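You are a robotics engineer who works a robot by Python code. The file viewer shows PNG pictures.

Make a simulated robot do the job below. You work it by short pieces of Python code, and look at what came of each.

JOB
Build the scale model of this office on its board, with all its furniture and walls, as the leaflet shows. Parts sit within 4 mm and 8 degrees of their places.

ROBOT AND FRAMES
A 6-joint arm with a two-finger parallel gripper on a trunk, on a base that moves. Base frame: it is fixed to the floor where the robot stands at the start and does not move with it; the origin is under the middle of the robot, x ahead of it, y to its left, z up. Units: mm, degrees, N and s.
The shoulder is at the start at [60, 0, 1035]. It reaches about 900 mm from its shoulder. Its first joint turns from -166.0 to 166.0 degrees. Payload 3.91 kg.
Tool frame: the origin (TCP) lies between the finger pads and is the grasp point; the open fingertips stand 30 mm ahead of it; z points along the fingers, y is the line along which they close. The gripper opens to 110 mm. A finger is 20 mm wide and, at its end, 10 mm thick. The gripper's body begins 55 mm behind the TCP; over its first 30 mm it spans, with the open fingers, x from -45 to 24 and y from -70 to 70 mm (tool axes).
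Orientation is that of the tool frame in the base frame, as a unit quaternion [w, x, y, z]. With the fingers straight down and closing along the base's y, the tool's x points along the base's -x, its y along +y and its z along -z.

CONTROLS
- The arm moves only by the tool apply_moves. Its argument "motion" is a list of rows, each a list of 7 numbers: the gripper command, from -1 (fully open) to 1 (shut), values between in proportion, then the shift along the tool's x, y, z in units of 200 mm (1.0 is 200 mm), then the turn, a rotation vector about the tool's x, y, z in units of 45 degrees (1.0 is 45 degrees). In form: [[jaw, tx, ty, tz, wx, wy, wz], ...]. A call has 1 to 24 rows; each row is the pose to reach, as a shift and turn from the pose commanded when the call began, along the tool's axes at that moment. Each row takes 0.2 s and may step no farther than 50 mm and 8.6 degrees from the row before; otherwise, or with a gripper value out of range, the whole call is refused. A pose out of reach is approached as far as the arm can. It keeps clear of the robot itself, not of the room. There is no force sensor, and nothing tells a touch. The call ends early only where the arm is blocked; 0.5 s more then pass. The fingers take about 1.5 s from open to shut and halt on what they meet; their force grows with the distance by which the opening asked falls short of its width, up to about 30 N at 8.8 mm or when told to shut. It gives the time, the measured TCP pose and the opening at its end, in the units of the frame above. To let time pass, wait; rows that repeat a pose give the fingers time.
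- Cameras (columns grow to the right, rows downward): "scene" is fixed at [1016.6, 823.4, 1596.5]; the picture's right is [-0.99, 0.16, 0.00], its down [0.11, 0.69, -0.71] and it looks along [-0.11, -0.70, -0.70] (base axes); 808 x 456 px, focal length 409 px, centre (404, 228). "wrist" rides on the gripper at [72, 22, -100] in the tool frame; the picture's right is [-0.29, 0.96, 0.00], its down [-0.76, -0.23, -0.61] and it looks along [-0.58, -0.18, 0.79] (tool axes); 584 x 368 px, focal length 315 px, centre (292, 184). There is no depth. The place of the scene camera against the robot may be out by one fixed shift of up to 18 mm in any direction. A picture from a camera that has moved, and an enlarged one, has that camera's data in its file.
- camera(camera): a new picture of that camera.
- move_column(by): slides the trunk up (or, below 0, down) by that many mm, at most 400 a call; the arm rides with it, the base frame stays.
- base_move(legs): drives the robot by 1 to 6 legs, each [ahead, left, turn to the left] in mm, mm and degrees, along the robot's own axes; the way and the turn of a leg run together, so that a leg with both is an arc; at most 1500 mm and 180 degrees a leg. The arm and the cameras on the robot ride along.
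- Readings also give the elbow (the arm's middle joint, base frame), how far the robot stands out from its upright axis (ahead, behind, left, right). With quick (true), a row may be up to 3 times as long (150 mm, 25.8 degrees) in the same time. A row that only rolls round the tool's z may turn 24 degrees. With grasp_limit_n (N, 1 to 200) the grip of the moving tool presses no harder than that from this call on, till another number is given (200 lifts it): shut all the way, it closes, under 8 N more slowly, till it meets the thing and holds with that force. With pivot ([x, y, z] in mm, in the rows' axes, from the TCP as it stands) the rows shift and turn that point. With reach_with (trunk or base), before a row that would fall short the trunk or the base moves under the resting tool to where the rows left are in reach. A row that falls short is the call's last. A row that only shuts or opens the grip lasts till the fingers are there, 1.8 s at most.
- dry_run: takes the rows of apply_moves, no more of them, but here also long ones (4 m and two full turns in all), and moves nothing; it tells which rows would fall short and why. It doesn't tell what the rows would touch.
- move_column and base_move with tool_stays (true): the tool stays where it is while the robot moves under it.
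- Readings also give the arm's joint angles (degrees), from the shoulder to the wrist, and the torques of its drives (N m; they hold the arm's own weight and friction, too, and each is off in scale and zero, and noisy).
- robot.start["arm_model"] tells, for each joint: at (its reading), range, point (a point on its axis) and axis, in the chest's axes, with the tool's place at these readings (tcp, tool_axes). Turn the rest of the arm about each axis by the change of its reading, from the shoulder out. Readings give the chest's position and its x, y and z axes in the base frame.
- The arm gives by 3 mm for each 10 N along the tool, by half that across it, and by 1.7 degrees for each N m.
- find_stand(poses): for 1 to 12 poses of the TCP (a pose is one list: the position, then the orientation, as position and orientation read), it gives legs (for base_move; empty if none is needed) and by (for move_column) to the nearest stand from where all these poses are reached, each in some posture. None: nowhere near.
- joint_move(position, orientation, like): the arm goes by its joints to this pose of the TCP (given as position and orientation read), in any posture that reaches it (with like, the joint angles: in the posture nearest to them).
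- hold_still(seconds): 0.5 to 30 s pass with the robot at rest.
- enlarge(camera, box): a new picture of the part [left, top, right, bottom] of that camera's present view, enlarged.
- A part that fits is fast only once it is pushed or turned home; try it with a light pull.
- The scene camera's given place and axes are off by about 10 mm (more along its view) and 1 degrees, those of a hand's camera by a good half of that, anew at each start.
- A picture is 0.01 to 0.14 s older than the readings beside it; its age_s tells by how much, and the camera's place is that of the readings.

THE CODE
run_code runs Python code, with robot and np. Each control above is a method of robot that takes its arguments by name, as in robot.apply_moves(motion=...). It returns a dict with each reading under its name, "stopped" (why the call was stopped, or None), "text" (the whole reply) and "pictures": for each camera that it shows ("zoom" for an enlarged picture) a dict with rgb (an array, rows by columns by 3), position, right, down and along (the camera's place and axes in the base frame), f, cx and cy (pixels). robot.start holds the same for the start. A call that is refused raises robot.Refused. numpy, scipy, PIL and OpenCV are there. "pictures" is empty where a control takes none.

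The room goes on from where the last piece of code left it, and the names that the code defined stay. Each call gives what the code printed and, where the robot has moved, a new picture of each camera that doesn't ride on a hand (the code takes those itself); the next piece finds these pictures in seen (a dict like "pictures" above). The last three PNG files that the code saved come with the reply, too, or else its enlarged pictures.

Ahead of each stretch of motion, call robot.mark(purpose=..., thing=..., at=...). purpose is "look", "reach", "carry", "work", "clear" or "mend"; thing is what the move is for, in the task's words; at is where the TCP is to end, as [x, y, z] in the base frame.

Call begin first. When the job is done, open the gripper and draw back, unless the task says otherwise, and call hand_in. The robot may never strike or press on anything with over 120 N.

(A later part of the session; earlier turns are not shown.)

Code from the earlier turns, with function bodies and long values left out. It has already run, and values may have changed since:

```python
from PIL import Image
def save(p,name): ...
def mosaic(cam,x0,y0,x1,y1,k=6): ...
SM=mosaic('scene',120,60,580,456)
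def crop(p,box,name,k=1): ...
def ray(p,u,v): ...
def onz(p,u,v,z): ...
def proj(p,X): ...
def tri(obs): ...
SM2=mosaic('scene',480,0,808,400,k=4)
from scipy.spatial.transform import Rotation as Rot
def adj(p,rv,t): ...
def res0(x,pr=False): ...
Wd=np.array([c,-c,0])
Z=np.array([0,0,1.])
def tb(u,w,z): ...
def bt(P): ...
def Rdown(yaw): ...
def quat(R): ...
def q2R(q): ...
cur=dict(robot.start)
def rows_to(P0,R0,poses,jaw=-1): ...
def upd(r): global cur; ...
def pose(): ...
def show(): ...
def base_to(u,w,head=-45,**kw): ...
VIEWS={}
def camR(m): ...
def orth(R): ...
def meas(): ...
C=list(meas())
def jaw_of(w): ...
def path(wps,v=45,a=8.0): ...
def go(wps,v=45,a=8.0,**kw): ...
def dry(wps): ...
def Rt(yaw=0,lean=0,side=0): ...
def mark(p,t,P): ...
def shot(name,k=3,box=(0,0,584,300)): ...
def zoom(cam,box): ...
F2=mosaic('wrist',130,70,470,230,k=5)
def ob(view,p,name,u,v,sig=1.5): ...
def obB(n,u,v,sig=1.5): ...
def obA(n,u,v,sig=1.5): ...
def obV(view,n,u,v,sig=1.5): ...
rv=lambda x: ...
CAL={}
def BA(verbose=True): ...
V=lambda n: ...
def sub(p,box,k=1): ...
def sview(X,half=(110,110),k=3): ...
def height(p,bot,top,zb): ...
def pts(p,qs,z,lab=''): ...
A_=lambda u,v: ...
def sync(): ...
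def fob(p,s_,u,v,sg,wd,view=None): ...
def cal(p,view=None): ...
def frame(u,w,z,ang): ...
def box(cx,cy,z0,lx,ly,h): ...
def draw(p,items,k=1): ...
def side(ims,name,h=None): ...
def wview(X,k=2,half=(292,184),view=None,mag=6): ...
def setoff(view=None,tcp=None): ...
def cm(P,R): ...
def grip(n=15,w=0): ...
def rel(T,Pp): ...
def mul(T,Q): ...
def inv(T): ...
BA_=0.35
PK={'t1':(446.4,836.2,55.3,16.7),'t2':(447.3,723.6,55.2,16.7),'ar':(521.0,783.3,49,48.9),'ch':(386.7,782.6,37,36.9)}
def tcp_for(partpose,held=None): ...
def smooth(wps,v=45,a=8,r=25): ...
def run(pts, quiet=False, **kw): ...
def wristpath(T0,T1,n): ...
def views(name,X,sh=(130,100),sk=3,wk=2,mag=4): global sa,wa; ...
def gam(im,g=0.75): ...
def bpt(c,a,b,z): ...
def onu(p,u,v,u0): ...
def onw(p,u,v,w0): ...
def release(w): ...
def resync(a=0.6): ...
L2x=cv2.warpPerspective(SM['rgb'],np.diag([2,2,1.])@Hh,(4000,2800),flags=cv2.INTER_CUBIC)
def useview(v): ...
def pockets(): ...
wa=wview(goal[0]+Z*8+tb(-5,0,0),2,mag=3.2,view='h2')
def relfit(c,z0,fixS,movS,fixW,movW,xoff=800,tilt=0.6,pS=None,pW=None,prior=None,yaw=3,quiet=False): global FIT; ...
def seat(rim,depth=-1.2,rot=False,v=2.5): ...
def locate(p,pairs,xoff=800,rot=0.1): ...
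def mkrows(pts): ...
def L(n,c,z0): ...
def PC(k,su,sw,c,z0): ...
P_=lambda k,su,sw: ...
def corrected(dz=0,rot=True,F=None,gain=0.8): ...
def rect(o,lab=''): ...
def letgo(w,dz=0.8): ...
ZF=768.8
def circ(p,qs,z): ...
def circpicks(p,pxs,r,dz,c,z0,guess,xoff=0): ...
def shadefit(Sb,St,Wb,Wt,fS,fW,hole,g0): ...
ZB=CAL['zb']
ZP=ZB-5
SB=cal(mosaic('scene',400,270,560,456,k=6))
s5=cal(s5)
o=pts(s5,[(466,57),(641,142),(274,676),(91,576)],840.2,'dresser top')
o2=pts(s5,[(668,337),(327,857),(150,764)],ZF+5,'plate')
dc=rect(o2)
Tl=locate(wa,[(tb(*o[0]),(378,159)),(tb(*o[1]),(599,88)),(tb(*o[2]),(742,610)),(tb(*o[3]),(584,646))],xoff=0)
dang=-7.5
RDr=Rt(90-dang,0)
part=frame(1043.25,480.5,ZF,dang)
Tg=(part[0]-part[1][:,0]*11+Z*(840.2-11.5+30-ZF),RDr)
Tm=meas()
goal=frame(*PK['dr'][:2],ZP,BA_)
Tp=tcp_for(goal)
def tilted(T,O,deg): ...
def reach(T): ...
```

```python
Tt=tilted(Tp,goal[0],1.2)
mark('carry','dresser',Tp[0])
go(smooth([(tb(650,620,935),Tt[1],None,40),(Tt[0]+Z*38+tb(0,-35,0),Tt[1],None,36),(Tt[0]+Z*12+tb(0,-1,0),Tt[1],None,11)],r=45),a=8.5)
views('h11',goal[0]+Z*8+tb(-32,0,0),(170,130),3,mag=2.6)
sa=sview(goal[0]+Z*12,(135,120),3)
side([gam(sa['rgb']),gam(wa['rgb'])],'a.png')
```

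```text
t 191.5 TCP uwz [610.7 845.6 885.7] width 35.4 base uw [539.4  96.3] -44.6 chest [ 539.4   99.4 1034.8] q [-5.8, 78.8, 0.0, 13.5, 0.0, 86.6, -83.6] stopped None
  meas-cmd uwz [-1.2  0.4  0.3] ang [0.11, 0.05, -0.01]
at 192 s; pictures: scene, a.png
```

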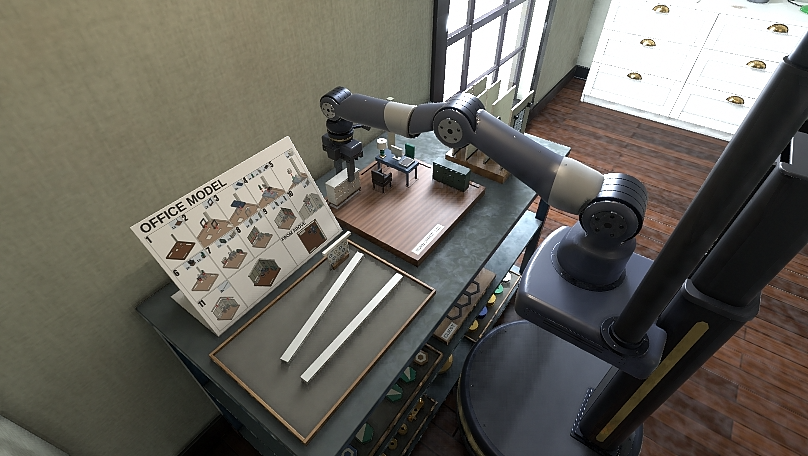

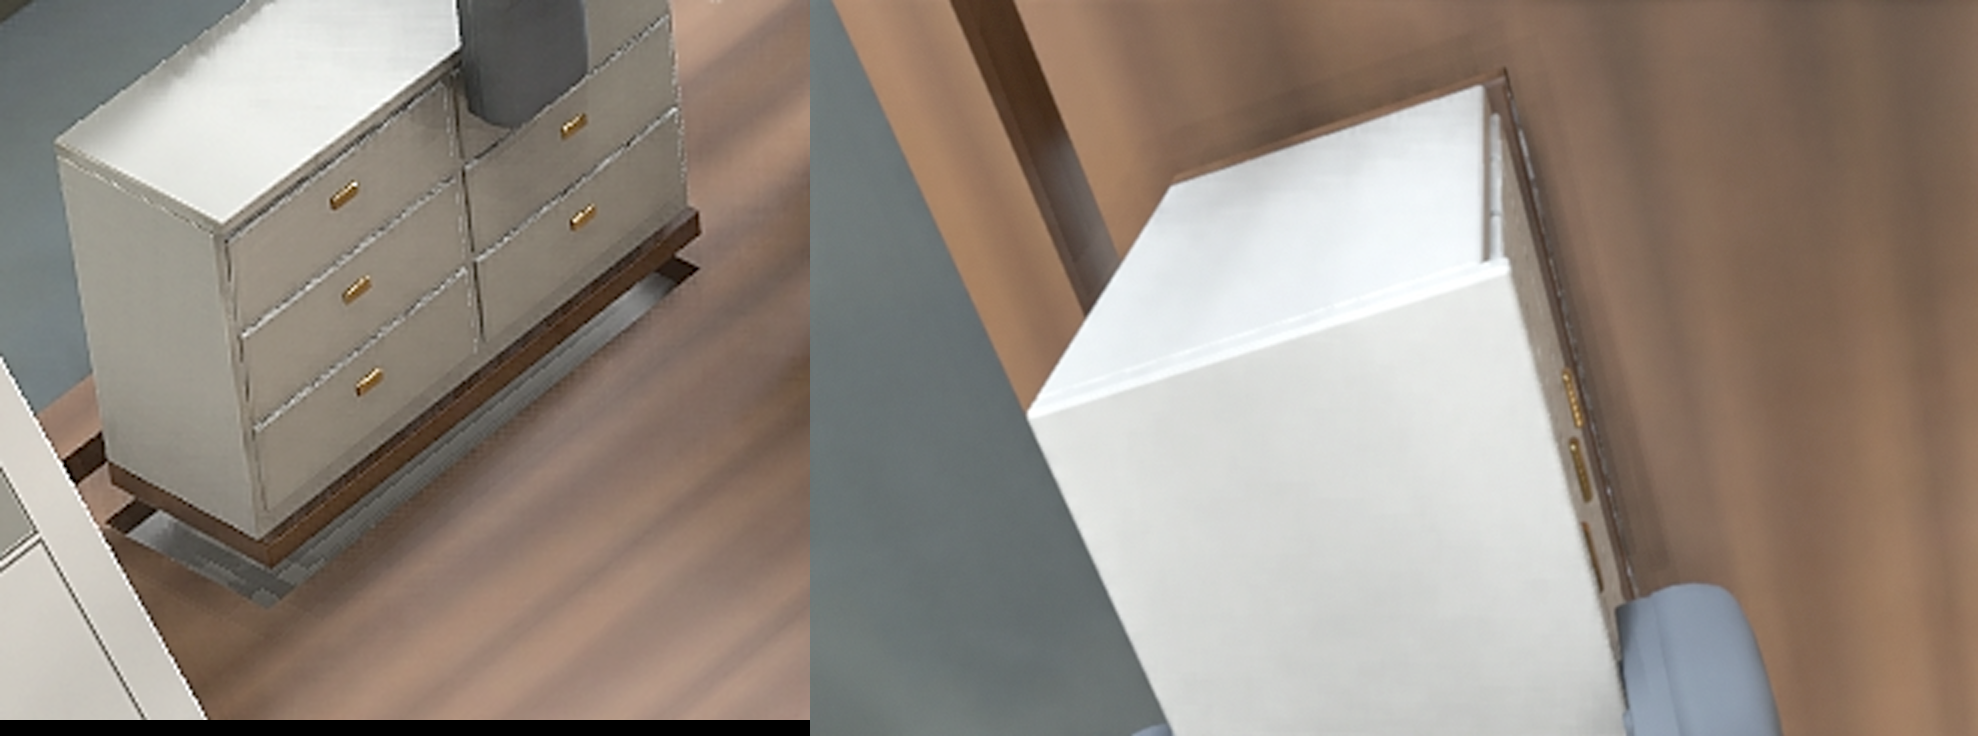

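```python
a,b=53.95,18.3;e,g=53.4,17.75;h=5
relfit(PK['dr'],ZP,[((a,b,h),(103,524)),((a,-b,h),(268,608)),((-a,-b,h),(701,269))],
 [((e,g,5),(109,462)),((e,-g,5),(268,546)),((-e,-g,5),(698,211)),((e,g,0),(111,485)),((e,-g,0),(271,569)),((-e,-g,0),(700,234))],
 [(((-a,-b,h),(a,-b,h)),(1636,597)),(((-a,-b,h),(a,-b,h)),(1524,132))],
 [((-e,g,0),(1176,175)),((-e,-g,0),(1504,69)),((-e,-g,5),(1505,78)),((-e,g,71.4),(1026,418)),((-e,-g,71.4),(1510,270))],xoff=810,tilt=(5,1.0),prior=[(3,-1.2,0.4)])
def yawonly(F,w=True):
    F['R']=rv(Z*F['x'][5]+(Wd*F['x'][4] if w else 0))
yawonly(FIT)
go([corrected(7.0)+(None,3)])
views('h11b',goal[0]+Z*5+tb(-35,0,0),(170,130),3,mag=2.6)
sa=sview(goal[0]+Z*8,(135,120),3)
side([gam(sa['rgb']),gam(wa['rgb'])],'a.png')
```

```text
offset uwz [-1.4, -0.65, 12.54] +- [0.41, 0.23, 0.43] rot(u,w,z) [-0.71, -0.26, -0.03] +- [0.22, 0.16, 0.17]
scene shift [-1.4  0.8 -0.9] wrist shift [ 0.3  0.8 -0.8] res [1.6, -0.9, 0.5, -0.2, -2.6, 1.8, -0.1, -0.4, 0.4, -0.2, -1.7, 0.6, 1.2, -0.4, 0.7, -0.2, -1.7, 0.5, 1.5, -1.7, 1.3, -0.3, -0.4, -0.4, -1.0, 0.1, -0.4, -0.5, 0.7, 0.8]
t 192.4 TCP uwz [613.4 846.8 879.9] width 35.4 base uw [539.4  96.3] -44.6 chest [ 539.5   99.3 1034.8] q [-5.8, 79.4, 0.0, 13.4, 0.0, 86.0, -83.5] stopped None
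  meas-cmd uwz [0.1 1.2 0.2] ang [0.12, -0.15, -0.03]
at 192 s; pictures: scene, a.png
```

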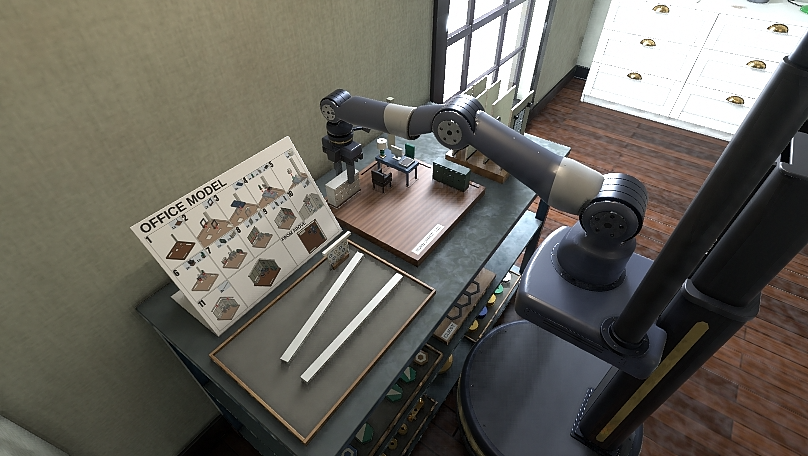

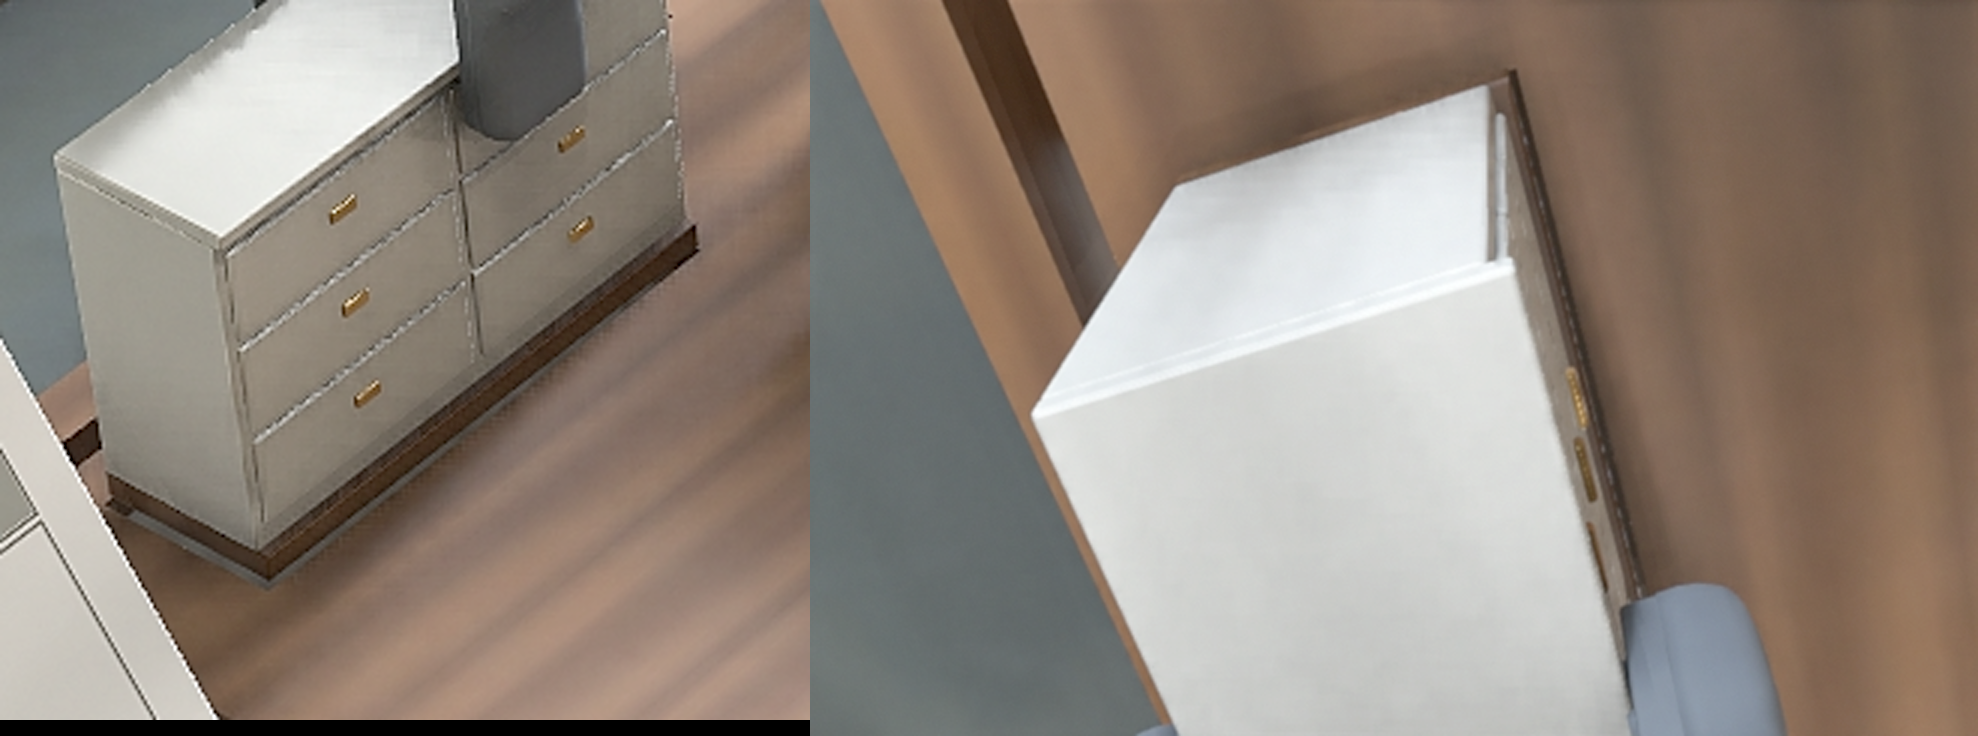

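```python
o_=pts(sa,[(103,504),(268,589),(701,249)],ZB,'pocket'); rect(o_)
a=np.linalg.norm(o_[1]-o_[2])/2; e=a-0.55; PK['dr']=tuple((o_[0]+o_[2])[:2]/2)+(2*a,36.6)
relfit(PK['dr'],ZP,[((a,b,h),(103,504)),((a,-b,h),(268,589)),((-a,-b,h),(701,249))],
 [((e,g,5),(107,473)),((e,-g,5),(267,557)),((-e,-g,5),(695,223)),((e,g,0),(109,497)),((e,-g,0),(270,581)),((-e,-g,0),(697,246))],
 [(((-a,-b,h),(a,-b,h)),(1643,596)),(((-a,-b,h),(a,-b,h)),(1517,72))],
 [((-e,-g,0),(1509,70)),((-e,-g,5),(1510,79)),((-e,g,71.4),(1031,418)),((-e,-g,71.4),(1515,270))],xoff=810,tilt=(5,1.0),prior=[(3,-1.0,0.4),(2,7.0,0.7)])
mark('work','dresser',corrected(0,False)[0])
seat(6.0,-0.5)
views('h11c',goal[0]+Z*5+tb(-35,0,0),(170,130),3,mag=2.6,wk=1)
sa=sview(goal[0]+Z*8,(135,120),2)
side([gam(sa['rgb']),gam(wa['rgb'])],'a.png')
```

```text
pocket [[678.4, 866.2, 789.8], [678.5, 829.4, 789.8], [569.2, 828.8, 789.8]]
 centre [623.8 847.5 789.8] sides 36.8 109.3 angles 90.1 -179.7
offset uwz [0.02, -0.37, 6.42] +- [0.32, 0.2, 0.34] rot(u,w,z) [-0.68, 0.32, 0.35] +- [0.2, 0.15, 0.15]
scene shift [-0.   0.2 -0.1] wrist shift [-1.1  0.4 -1.3] res [0.9, 0.1, -0.3, 0.1, -0.0, 0.2, -0.4, 0.5, -0.2, 0.2, -0.2, -0.3, 0.8, -0.1, -0.1, -0.4, -0.3, -0.4, 0.9, -1.1, 0.3, -0.1, -0.3, 0.3, 0.0, -0.1, 0.1, -0.1]
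t 193.5 TCP uwz [611.9 845.1 875.1] width 35.4 base uw [539.4  96.3] -44.6 chest [ 539.5   99.2 1034.9] q [-5.8, 80.1, 0.0, 12.8, 0.1, 86.0, -83.7] stopped None
  meas-cmd uwz [-0.3  0.3  1.8] ang [0.15, -0.07, 0.02]
torque change [-0.36, 1.32, -0.01, 0.91, -0.35, -0.24, 0.1]
at 194 s; pictures: scene, a.png
```

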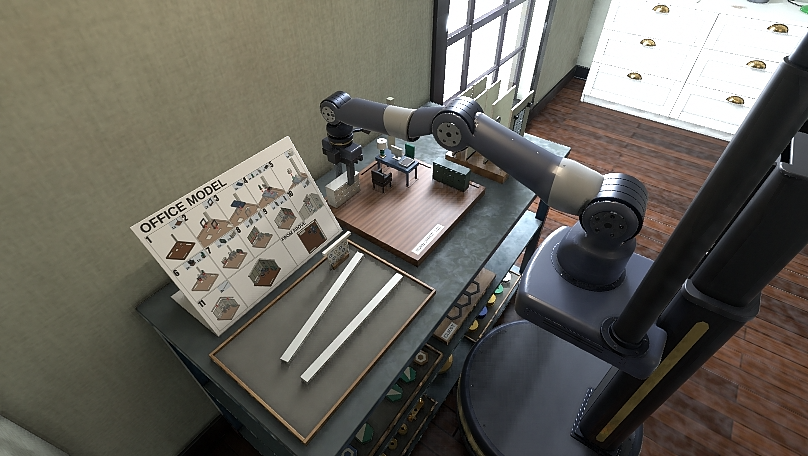

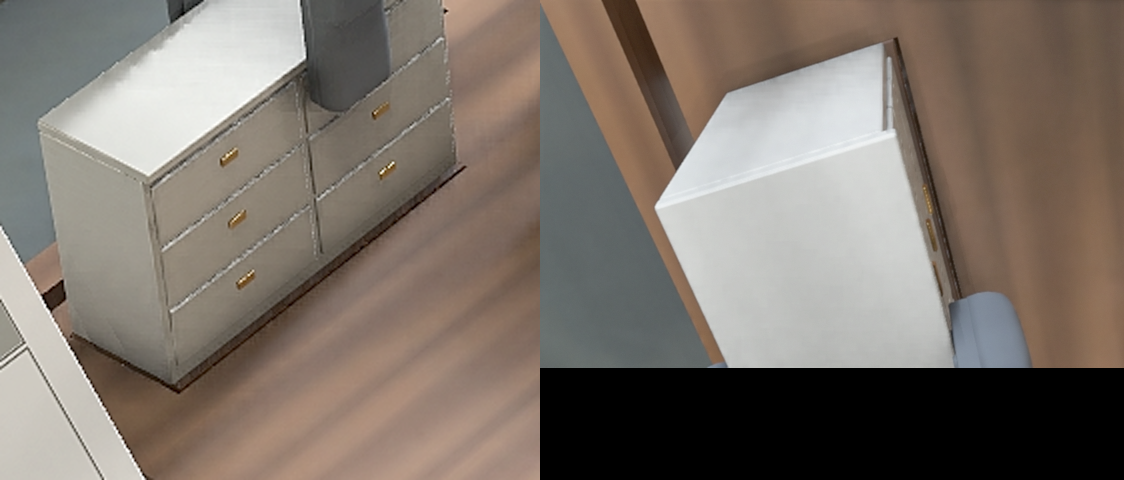

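```python
SR=cal(sub(SM,[1930,70,2510,760],2)); save(SR,'a.png')
Image.fromarray(np.vstack([L2x[1060:1880,1660:3900],L2x[1900:2720,60:2300]])).resize((1792,1312)).save('b.png')
```

```text
at 194 s; pictures: a.png, b.png
```

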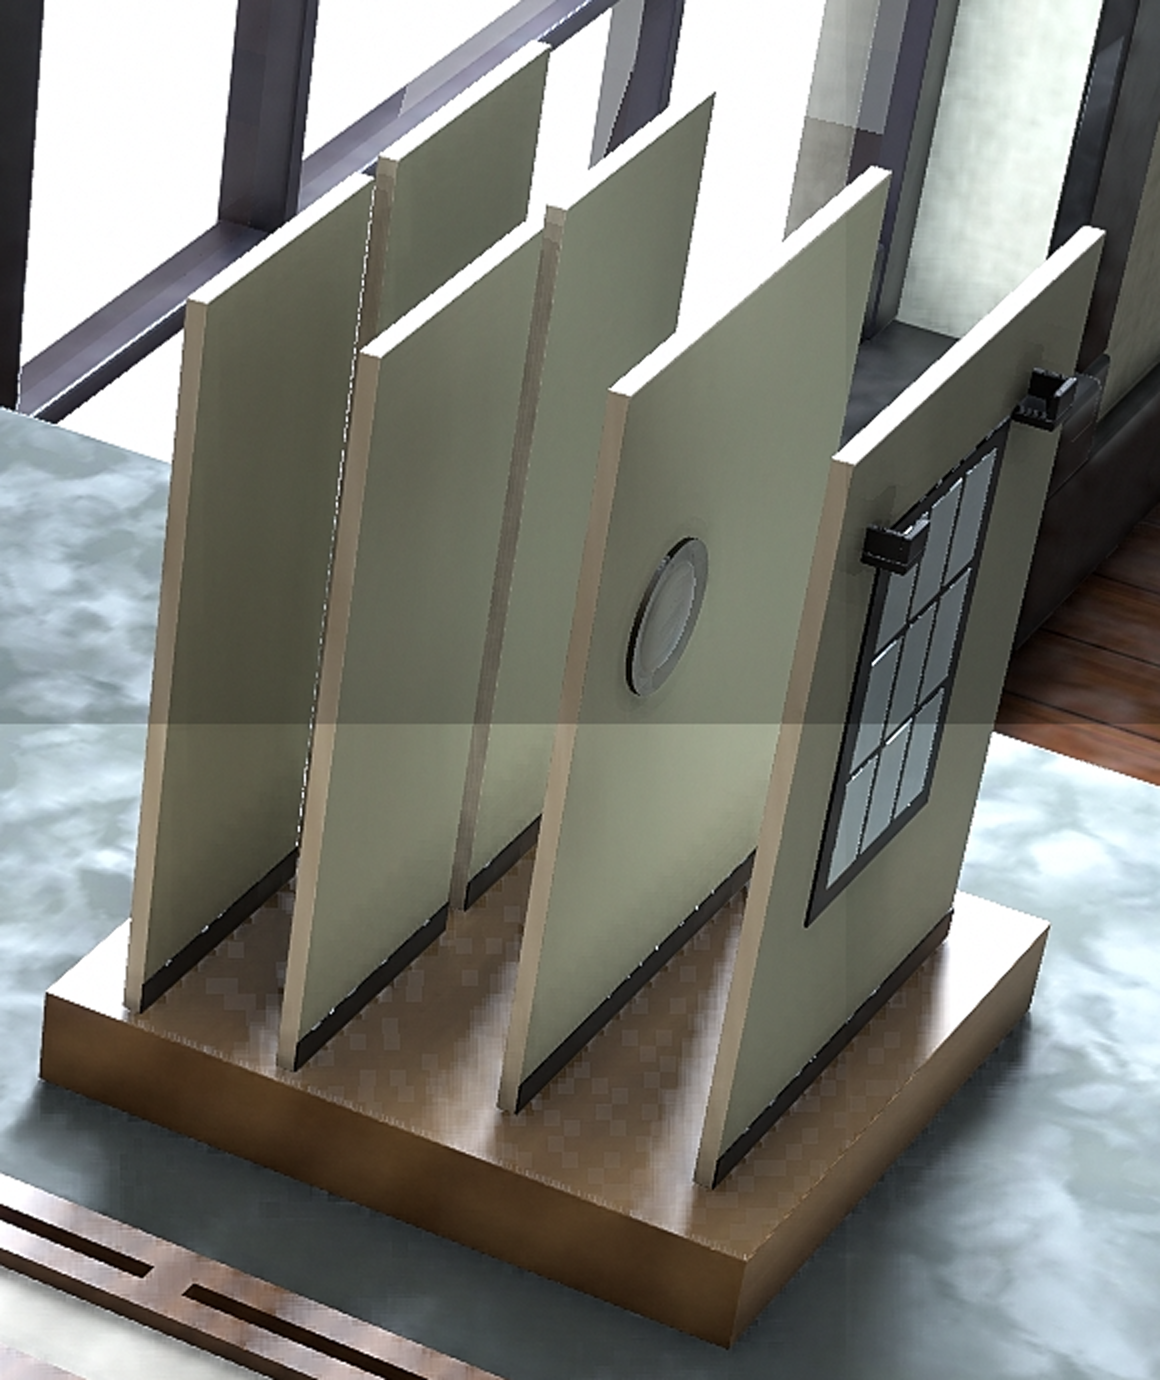

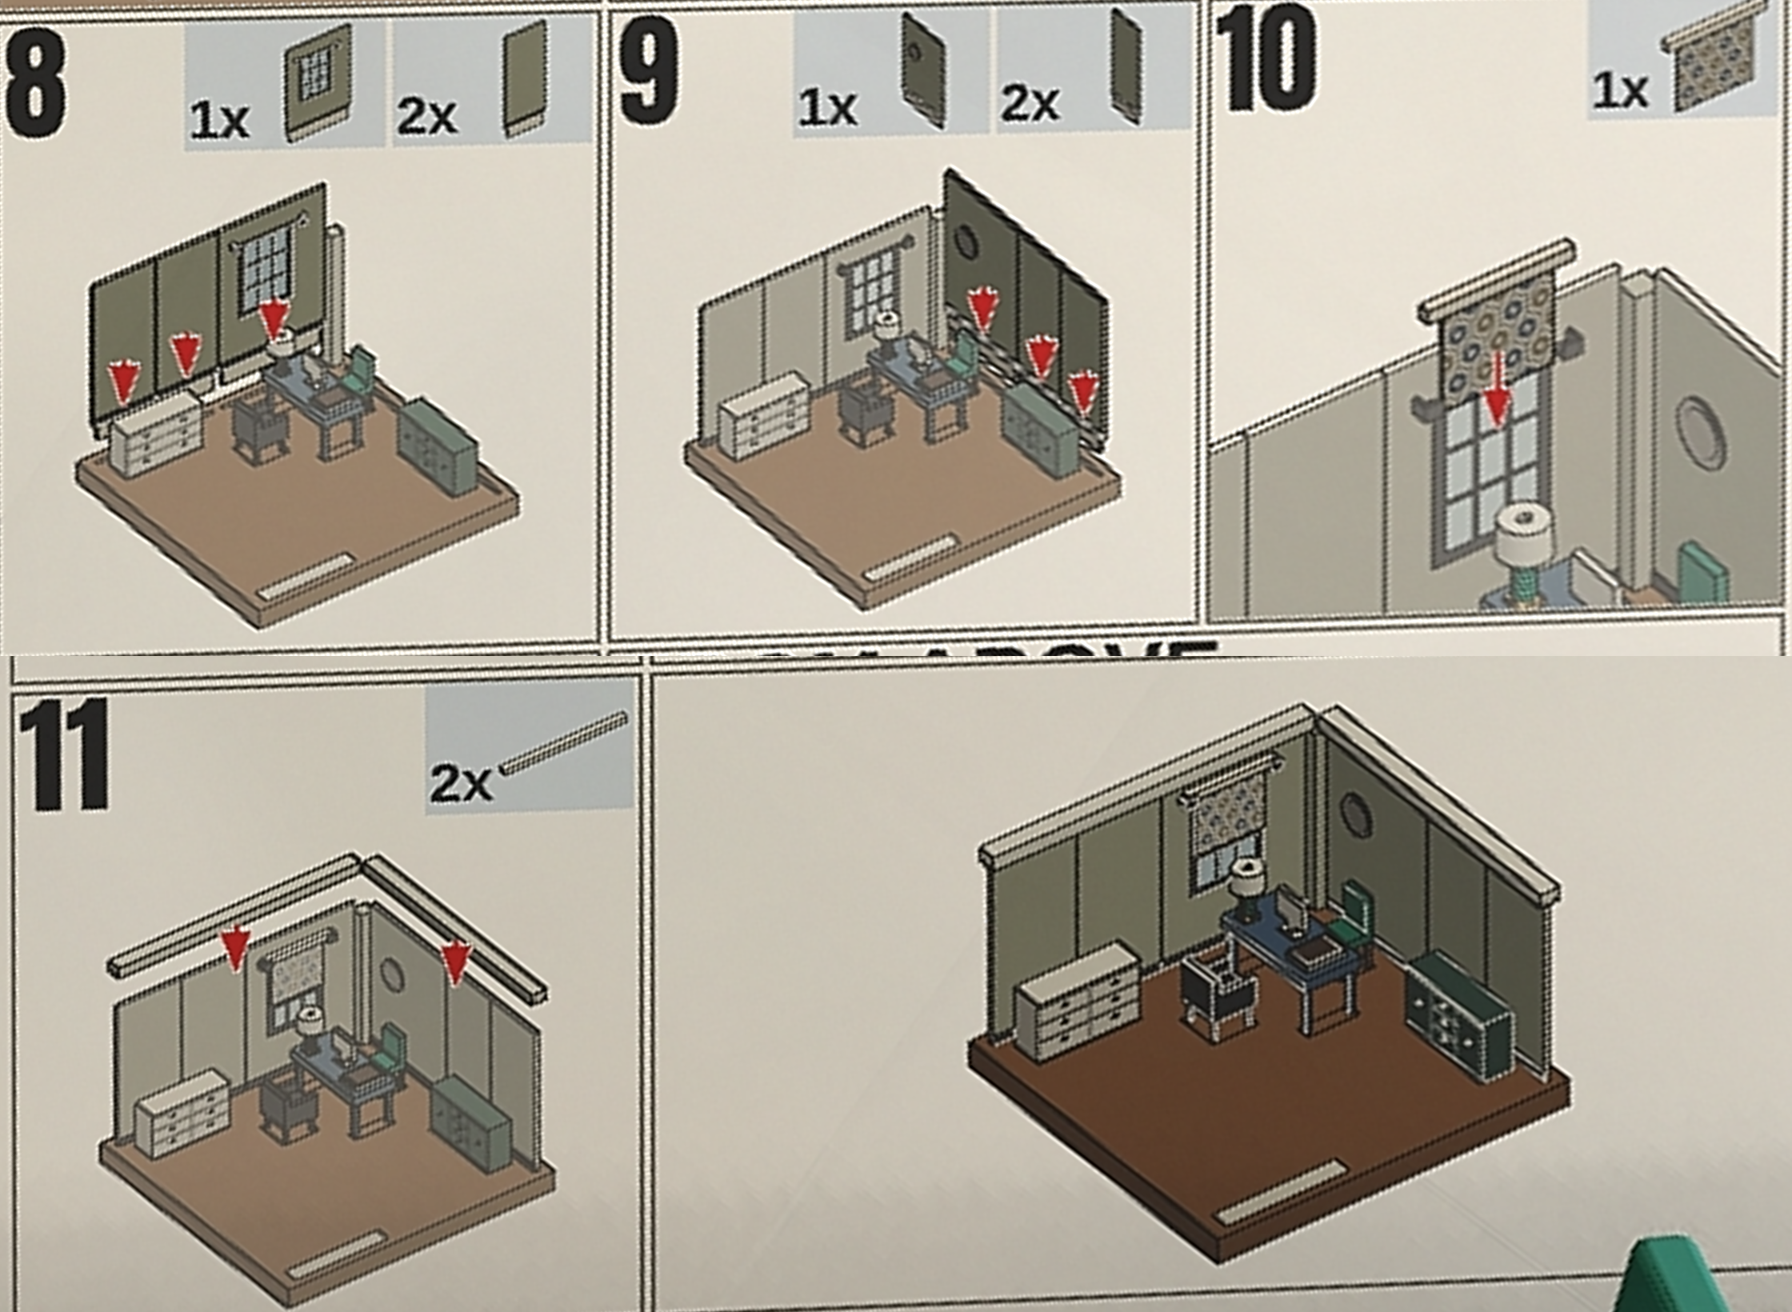

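```python
ZR=CAL['zr']; print(ZR,ZB,CAL['zt'])
for n,b_,t_ in [('win',(710,1188),(853,464)),('clock',(514,1113),(629,395)),('N1',(293,1072),(381,357)),('N2',(464,911),(566,211)),('N3',(140,1013),(208,304))]: print(n,height(SR,b_,t_,ZR))
ZT=height(SR,(710,1188),(853,464),ZR)[1][2]
for n,q in dict(win=[(853,464),(832,458),(1106,231)],clock=[(629,395),(608,389),(892,171)],N1=[(381,357),(360,351),(545,227)],N2=[(566,211),(546,205),(716,91)],N3=[(208,304),(187,299),(375,179)],N4=[(398,163),(378,157),(551,46)]).items(): pts(SR,q,ZT,n)
pts(SR,[(710,1188),(695,1183),(948,937)],ZR,'win bottom')
Sc=cal(SM)
print('post',height(Sc,(433+1200,520+50),(423+1200,192+50),ZB)); pts(Sc,[(409+1200,511+50),(433+1200,520+50),(452+1200,508+50)],ZB)
F2c=cal(F2,'v2')
pts(F2c,[(92,96),(117,88),(258,384),(281,378),(282,425),(304,419),(60,42),(87,34)],ZB,'slots R')
pts(F2c,[(1043,735),(1046,749),(1085,726),(1088,740),(1349,673),(1351,687),(1394,664),(1396,678)],ZB,'slots B')
pts(V('v2'),[(749,707),(752,713),(689,690),(700,687)],ZB,'ends by post')
pts(V('v1'),[(1144,573),(1157,570)],ZB,'front end')
```

```text
790.7246727321731 789.7895137972308 763.3720651145734
win (array([228.1, 520.6, 790.7]), array([ 227.9,  520. , 1004.9]))
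clock (array([227.4, 580.5, 790.7]), array([ 227.3,  580.2, 1004.9]))
N1 (array([245.4, 640.3, 790.7]), array([ 245.2,  639.8, 1005.1]))
N2 (array([144.9, 639.9, 790.7]), array([ 144.8,  639.8, 1004.8]))
N3 (array([244.9, 690.2, 790.7]), array([ 244.7,  689.8, 1004.9]))
win [[227.9, 520.0, 1004.9], [228.1, 525.5, 1004.9], [75.0, 519.6, 1004.9]]
clock [[227.3, 580.2, 1004.9], [227.4, 585.9, 1004.9], [74.3, 579.9, 1004.9]]
N1 [[244.8, 639.9, 1004.9], [245.0, 645.8, 1004.9], [156.6, 639.8, 1004.9]]
N2 [[145.1, 639.7, 1004.9], [144.9, 645.6, 1004.9], [56.1, 639.9, 1004.9]]
N3 [[244.7, 689.8, 1004.9], [245.4, 695.5, 1004.9], [157.1, 689.7, 1004.9]]
N4 [[145.1, 689.4, 1004.9], [145.0, 695.5, 1004.9], [55.9, 690.0, 1004.9]]
win bottom [[228.1, 520.6, 790.7], [228.3, 524.9, 790.7], [76.3, 518.9, 790.7]]
post (array([359.2, 865.8, 789.8]), array([359.2, 865.9, 990.3]))
 [[359.8, 882.6, 789.8], [359.2, 865.8, 789.8], [343.0, 864.2, 789.8]]
slots R [[345.3, 626.4, 789.8], [351.5, 626.3, 789.8], [344.5, 703.0, 789.8], [350.9, 703.0, 789.8], [344.5, 715.5, 789.8], [350.7, 715.5, 789.8], [345.2, 613.9, 789.8], [351.8, 614.0, 789.8]]
slots B [[509.0, 876.3, 789.8], [508.8, 882.2, 789.8], [521.6, 876.2, 789.8], [521.4, 882.0, 789.8], [597.8, 876.8, 789.8], [597.9, 882.4, 789.8], [610.4, 876.9, 789.8], [610.6, 882.5, 789.8]]
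ends by post [[368.2, 876.9, 789.8], [368.1, 881.6, 789.8], [343.3, 856.5, 789.8], [349.5, 856.1, 789.8]]
front end [[346.0, 538.2, 789.8], [352.5, 538.2, 789.8]]
at 194 s; pictures: none, as the robot has not moved
```

```python
mark('clear','dresser',C[0]+Z*114)
letgo(48,0.3)
r=upd(robot.move_column(by=114)); show(); print(r['trunk travel left (down, up)']); sync()
RW=Rt(89.8,-15); G=tb(151.5,522.7,996); Tg=(G-21*RW[:,2],RW)
mark('reach','window wall',Tg[0])
go(smooth([(tb(540,700,1065),Rt(90,-6),26),(Tg[0]-RW[:,2]*65,RW,26),(Tg[0]-RW[:,2]*36,RW,26,14)],r=50),a=8.5)
m=shot('v14'); save(m,'a.png')
```

```text
width 48.4
t 196.3 TCP uwz [612.5 846.  985.9] width 48.4 base uw [539.4  96.3] -44.6 chest [ 538.5   99.  1146.3] q [-5.7, 79.6, 0.0, 13.7, 0.2, 85.3, -83.7] stopped None
[-589.0, 1.0]
t 200.9 TCP uwz [ 165.7  523.2 1053.7] width 26.3 base uw [539.4  96.3] -44.6 chest [ 537.5   98.4 1145.5] q [41.6, 39.6, 0.0, 80.2, -14.3, 51.3, -123.1] stopped None
  meas-cmd uwz [-0.4 -0.3  2.6] ang [0.19, 0.33, -0.02]
at 201 s; pictures: scene, a.png
```

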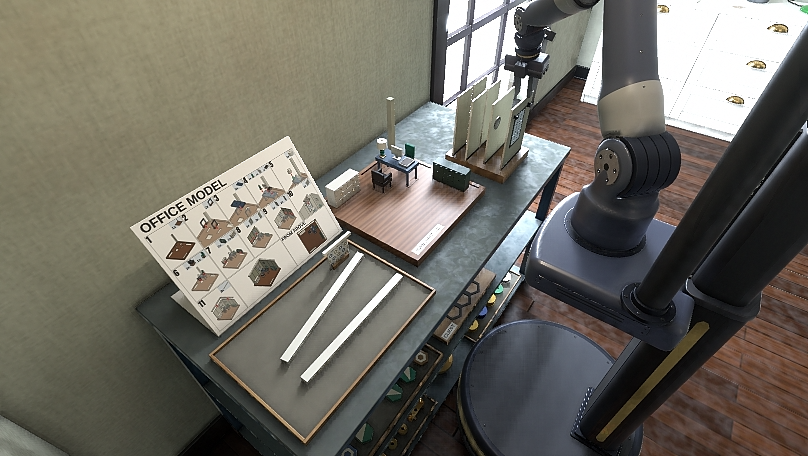

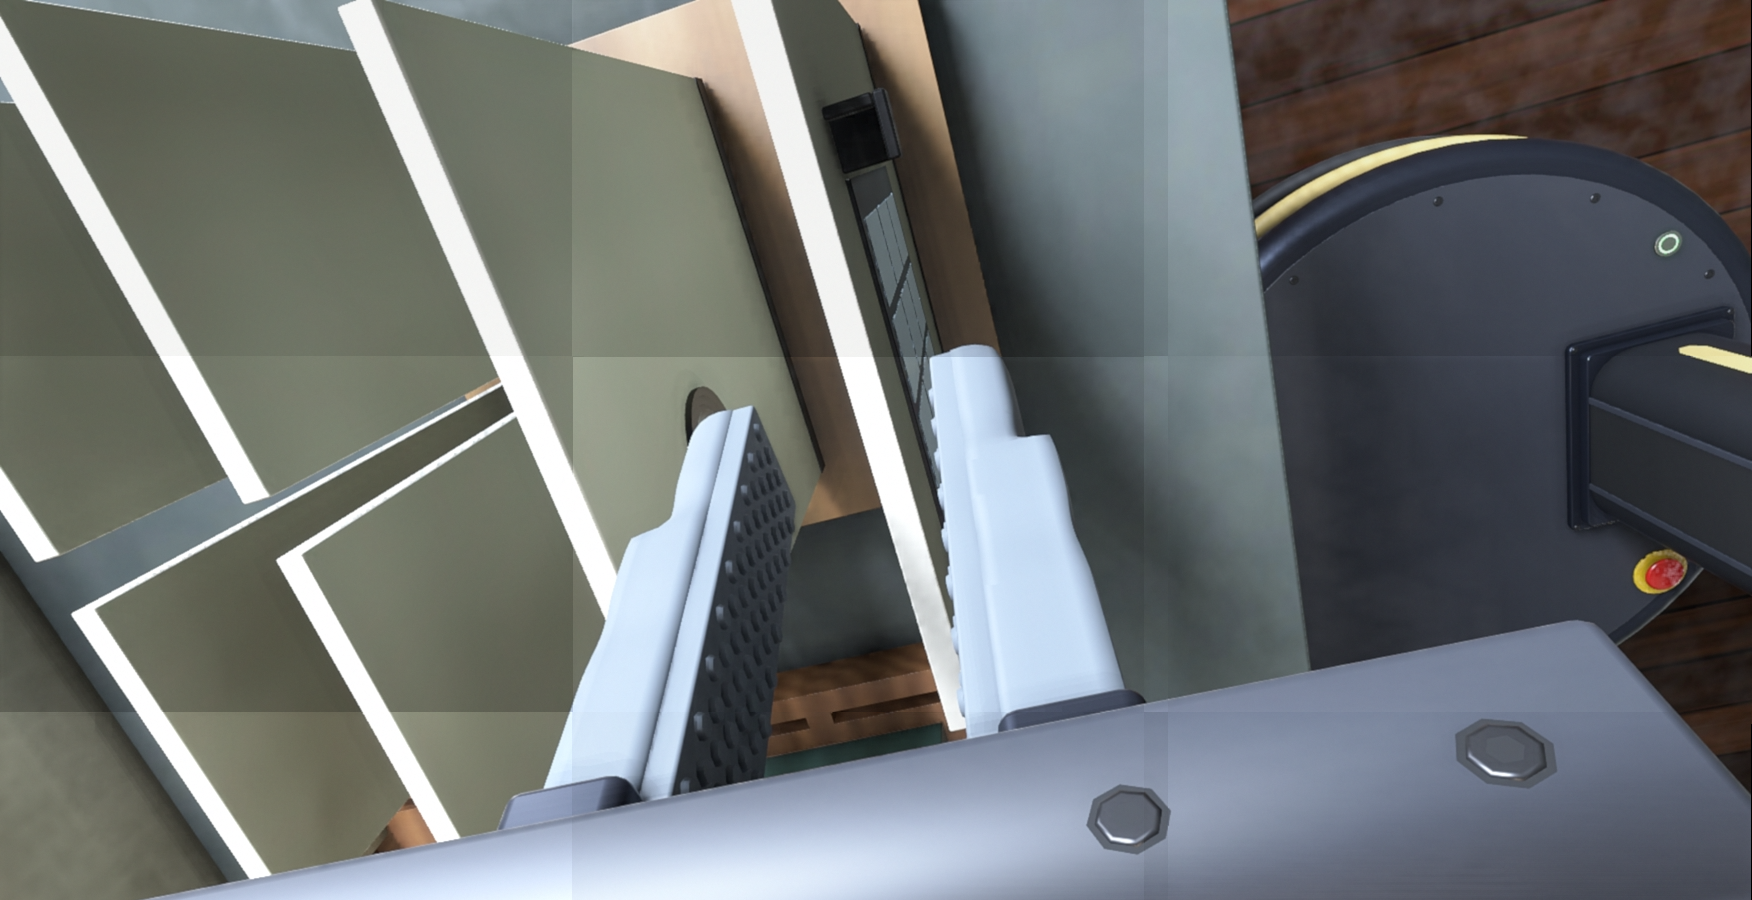

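```python
for n,a_,b_ in [('n2f',(269,496),(566,211)),('n2b',(245,503),(546,205)),('n4f',(59,555),(398,163)),('n4b',(38,561),(378,157)),('n1f',(301,551),(545,227)),('n3f',(96,607),(375,179)),('wb',(949,731),(832,458))]:
    obV('v14','x'+n,*a_,2); ob('S',SR,'x'+n,*b_,3)
BA(); X=CAL['X']; print(bt(CAL['tv']['v14'][0]-VIEWS['v14']['tcp'][0]))
for n in('n2f','n2b','n4f','n4b','n1f','n3f','wb'): print(n,bt(X['x'+n]))
ZT=np.mean([X['x'+n][2] for n in('n2f','n2b','n4f','n4b','n1f','n3f','wb')]); print(ZT)
v=V('v14')
pts(v,[(733,2),(773,2),(838,356),(868,356),(905,582),(931,582),(949,731)],ZT,'win top')
pts(v,[(338,8),(374,2),(488,356),(515,356),(602,612)],ZT,'clock top')
pts(v,[(269,496),(245,503),(301,551),(276,560),(96,607),(71,614)],ZT,'narrow')
ZB=CAL['zb']; ZR=CAL['zr']; print(ZB,ZR)
```

```text
fing W (1, 1) [-0.   0.3]
  fing W (-1, 1) [-0.2 -1.9]
  fing W (1, -1) [-1.  -0.1]
  fing W (-1, -1) [0.3 0.3]
  fing S (-1, -1) [ 0.  -0.3]
  fing S (1, -1) [0.1 0.5]
  fing S (1, 1) [ 0.7 -1.3]
  fing W (1, 1) [0.2 0.4]
  fing W (1, -1) [-0.3 -0.3]
  fing W (-1, -1) [-0.  1.]
  fing S (-1, -1) [ 0.  -0.2]
  fing S (1, -1) [-0.2  1.2]
  fing W (1, 1) [-0.4  0. ]
  fing W (1, -1) [ 1.2 -0.3]
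  fing S (-1, -1) [-0.4  0.3]
cost 25.90006150217178 171
srot [-0.66, -0.18, -0.14] [0.13, 0.08, 0.07]
spos [-1.49, -2.03, -12.92] [1.7, 1.48, 2.26]
wrot [0.2, -0.37, -0.37] [0.13, 0.12, 0.08]
wpos [0.78, 2.55, 1.43] [0.4, 0.38, 0.59]
z [789.68, 763.21, 790.56] [0.95, 1.6, 1.24]
fing [9.98, 29.95, 0.78] [0.13, 0.39, 0.16]
v0 [0.1, 0.05, 0.11, 0.0, -0.01, -0.0]
v1 [0.05, 0.05, -0.28, 0.01, 0.0, 0.01]
v12 [0.27, -0.31, -0.17, -0.0, -0.0, -0.0]
v14 [0.03, -0.06, 0.13, -0.0, -0.0, 0.0]
v2 [-0.06, 0.12, -0.25, -0.01, 0.02, -0.01]
v3 [-0.73, 0.1, 0.43, 0.01, 0.01, 0.0]
v4 [0.22, -0.57, 0.23, -0.01, -0.01, -0.0]
v5 [0.24, 0.39, 0.02, 0.01, -0.0, -0.01]
v6 [0.21, 0.52, -0.08, 0.01, -0.0, -0.0]
v7 [-0.35, -0.01, -0.04, -0.0, 0.01, 0.0]
v8 [-0.06, -0.27, -0.05, -0.0, 0.0, -0.0]
[-0.   0.1  0.1]
n2f [ 145.4  639.5 1004.9]
n2b [ 145.5  645.2 1004.9]
n4f [ 145.4  689.4 1005.1]
n4b [ 145.4  695.1 1004.9]
n1f [ 157.4  639.3 1005. ]
n3f [ 157.7  689.3 1004.9]
wb [ 228.   525.6 1004.8]
1004.9151543286541
win top [[93.1, 524.8, 1004.9], [94.8, 518.9, 1004.9], [148.6, 525.1, 1004.9], [150.0, 520.1, 1004.9], [193.3, 525.4, 1004.9], [194.5, 520.6, 1004.9], [227.9, 525.6, 1004.9]]
clock top [[76.0, 584.8, 1004.9], [77.0, 578.8, 1004.9], [132.1, 585.5, 1004.9], [133.4, 580.7, 1004.9], [184.8, 585.4, 1004.9]]
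narrow [[145.4, 639.5, 1004.9], [145.4, 645.1, 1004.9], [157.4, 639.3, 1004.9], [157.8, 645.4, 1004.9], [157.7, 689.2, 1004.9], [157.7, 695.7, 1004.9]]
789.6755080316799 790.5577517754974
at 201 s; pictures: none, as the robot has not moved
```

```python
resync(); C[0]=CAL['tv']['v14'][0].copy()
RW=Rt(89.75,-15); G=tb(151.4,522.7,996); Tg=(G-21*RW[:,2],RW)
part=frame(151.4,522.7,ZR,0.25)
mark('reach','window wall',Tg[0])
go([(Tg[0]-RW[:,2]*12,RW,20,12),(Tg[0],RW,20,6)])
t0=np.array(cur['joint torques'])
grip(30); Tm=meas(); print(np.round(np.array(cur['joint torques'])-t0,2).tolist())
HELD=rel((Tg[0]+(Tm[0]-Tg[0])*0.7,orth(RW+Tm[1])),part)
mark('carry','window wall',tb(444,862,1015))
go([(C[0]+Z*24,C[1],None,6),(C[0]+Z*45,C[1],None,11)]); print(np.round(np.array(cur['joint torques'])-t0,2).tolist())
sa=sview(tb(160,522,825),(200,150),3); Image.fromarray(gam(sa['rgb'])).save('a.png')
```

```text
t 202.2 TCP uwz [ 156.1  523.1 1014.7] width 20.0 base uw [539.4  96.3] -44.6 chest [ 537.5   98.5 1145.5] q [42.2, 43.9, 0.0, 80.6, -15.5, 46.2, -121.9] stopped None
  meas-cmd uwz [-0.3  0.2 -1. ] ang [-0.14, 0.01, 0.14]
width 5.3 None
[0.12, 0.87, 0.0, -0.64, 0.06, 0.08, -0.01]
t 204.5 TCP uwz [ 158.6  522.9 1059.3] width 5.3 base uw [539.4  96.3] -44.6 chest [ 537.5   98.3 1145.5] q [42.2, 39.7, 0.0, 78.9, -14.1, 52.0, -124.0] stopped None
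  meas-cmd uwz [ 1.7  0.4 -1.6] ang [-0.13, 0.02, 0.1]
[0.02, 0.06, 0.03, -0.88, 0.1, 0.11, -0.04]
at 205 s; pictures: scene, a.png
```

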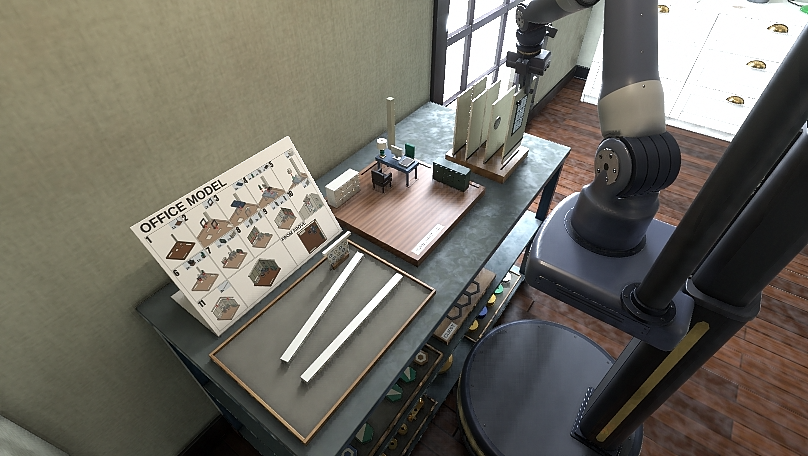

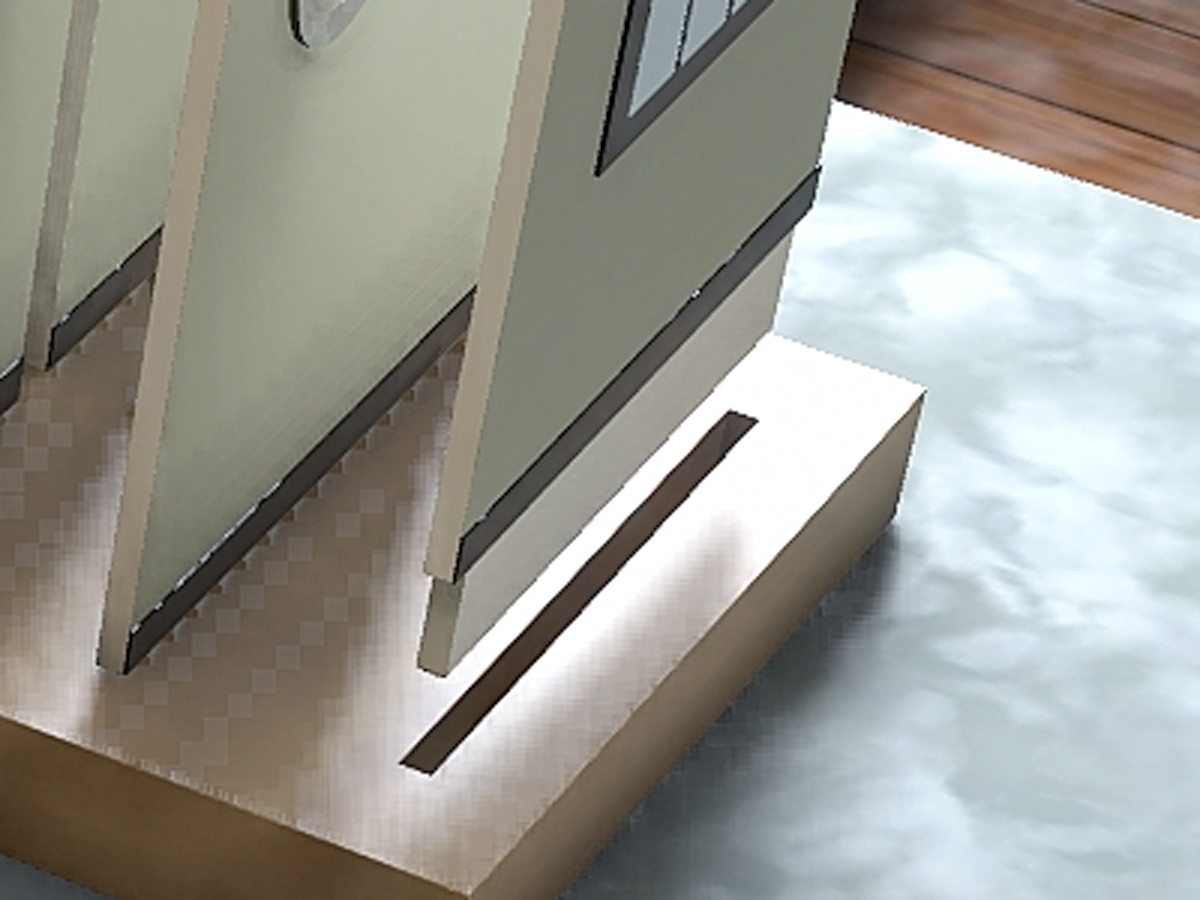

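```python
o=pts(sa,[(398,763),(432,774),(759,419),(730,410)],ZR,'slot'); print(o[0]-o[1],o[1]-o[2],o[3]-o[2])
wf=o[1][1]+0.4
for n,q in dict(tongue_front=(444,679),wall_front=(452,583),tongue_far=(773,329),wall_far=(813,205),skirt_top=(459,541)).items(): print(n,bt(onw(sa,*q,wf)))
print('tongue back',bt(onu(sa,416,666,bt(onw(sa,444,679,wf))[0])),'wall back',bt(onu(sa,424,572,bt(onw(sa,452,583,wf))[0])))
VIEWS['g14']=dict(tcp=meas()); wa=wview(tb(85,522,812),3,mag=6,view='g14'); Image.fromarray(gam(wa['rgb'])).save('a.png')
```

```text
slot [[223.5, 526.2, 790.6], [223.0, 519.7, 790.6], [80.8, 519.6, 790.6], [81.1, 525.4, 790.6]]
[0.5 6.5 0. ] [142.2   0.1   0. ] [0.3 5.9 0. ]
tongue_front [225.3 520.1 812.6]
wall_front [230.7 520.1 836.2]
tongue_far [ 82.9 520.1 811.6]
wall_far [ 75.6 520.1 835.1]
skirt_top [231.3 520.1 845.4]
tongue back [225.3 525.7 813.1] wall back [230.7 525.6 836.4]
at 205 s; pictures: a.png
```

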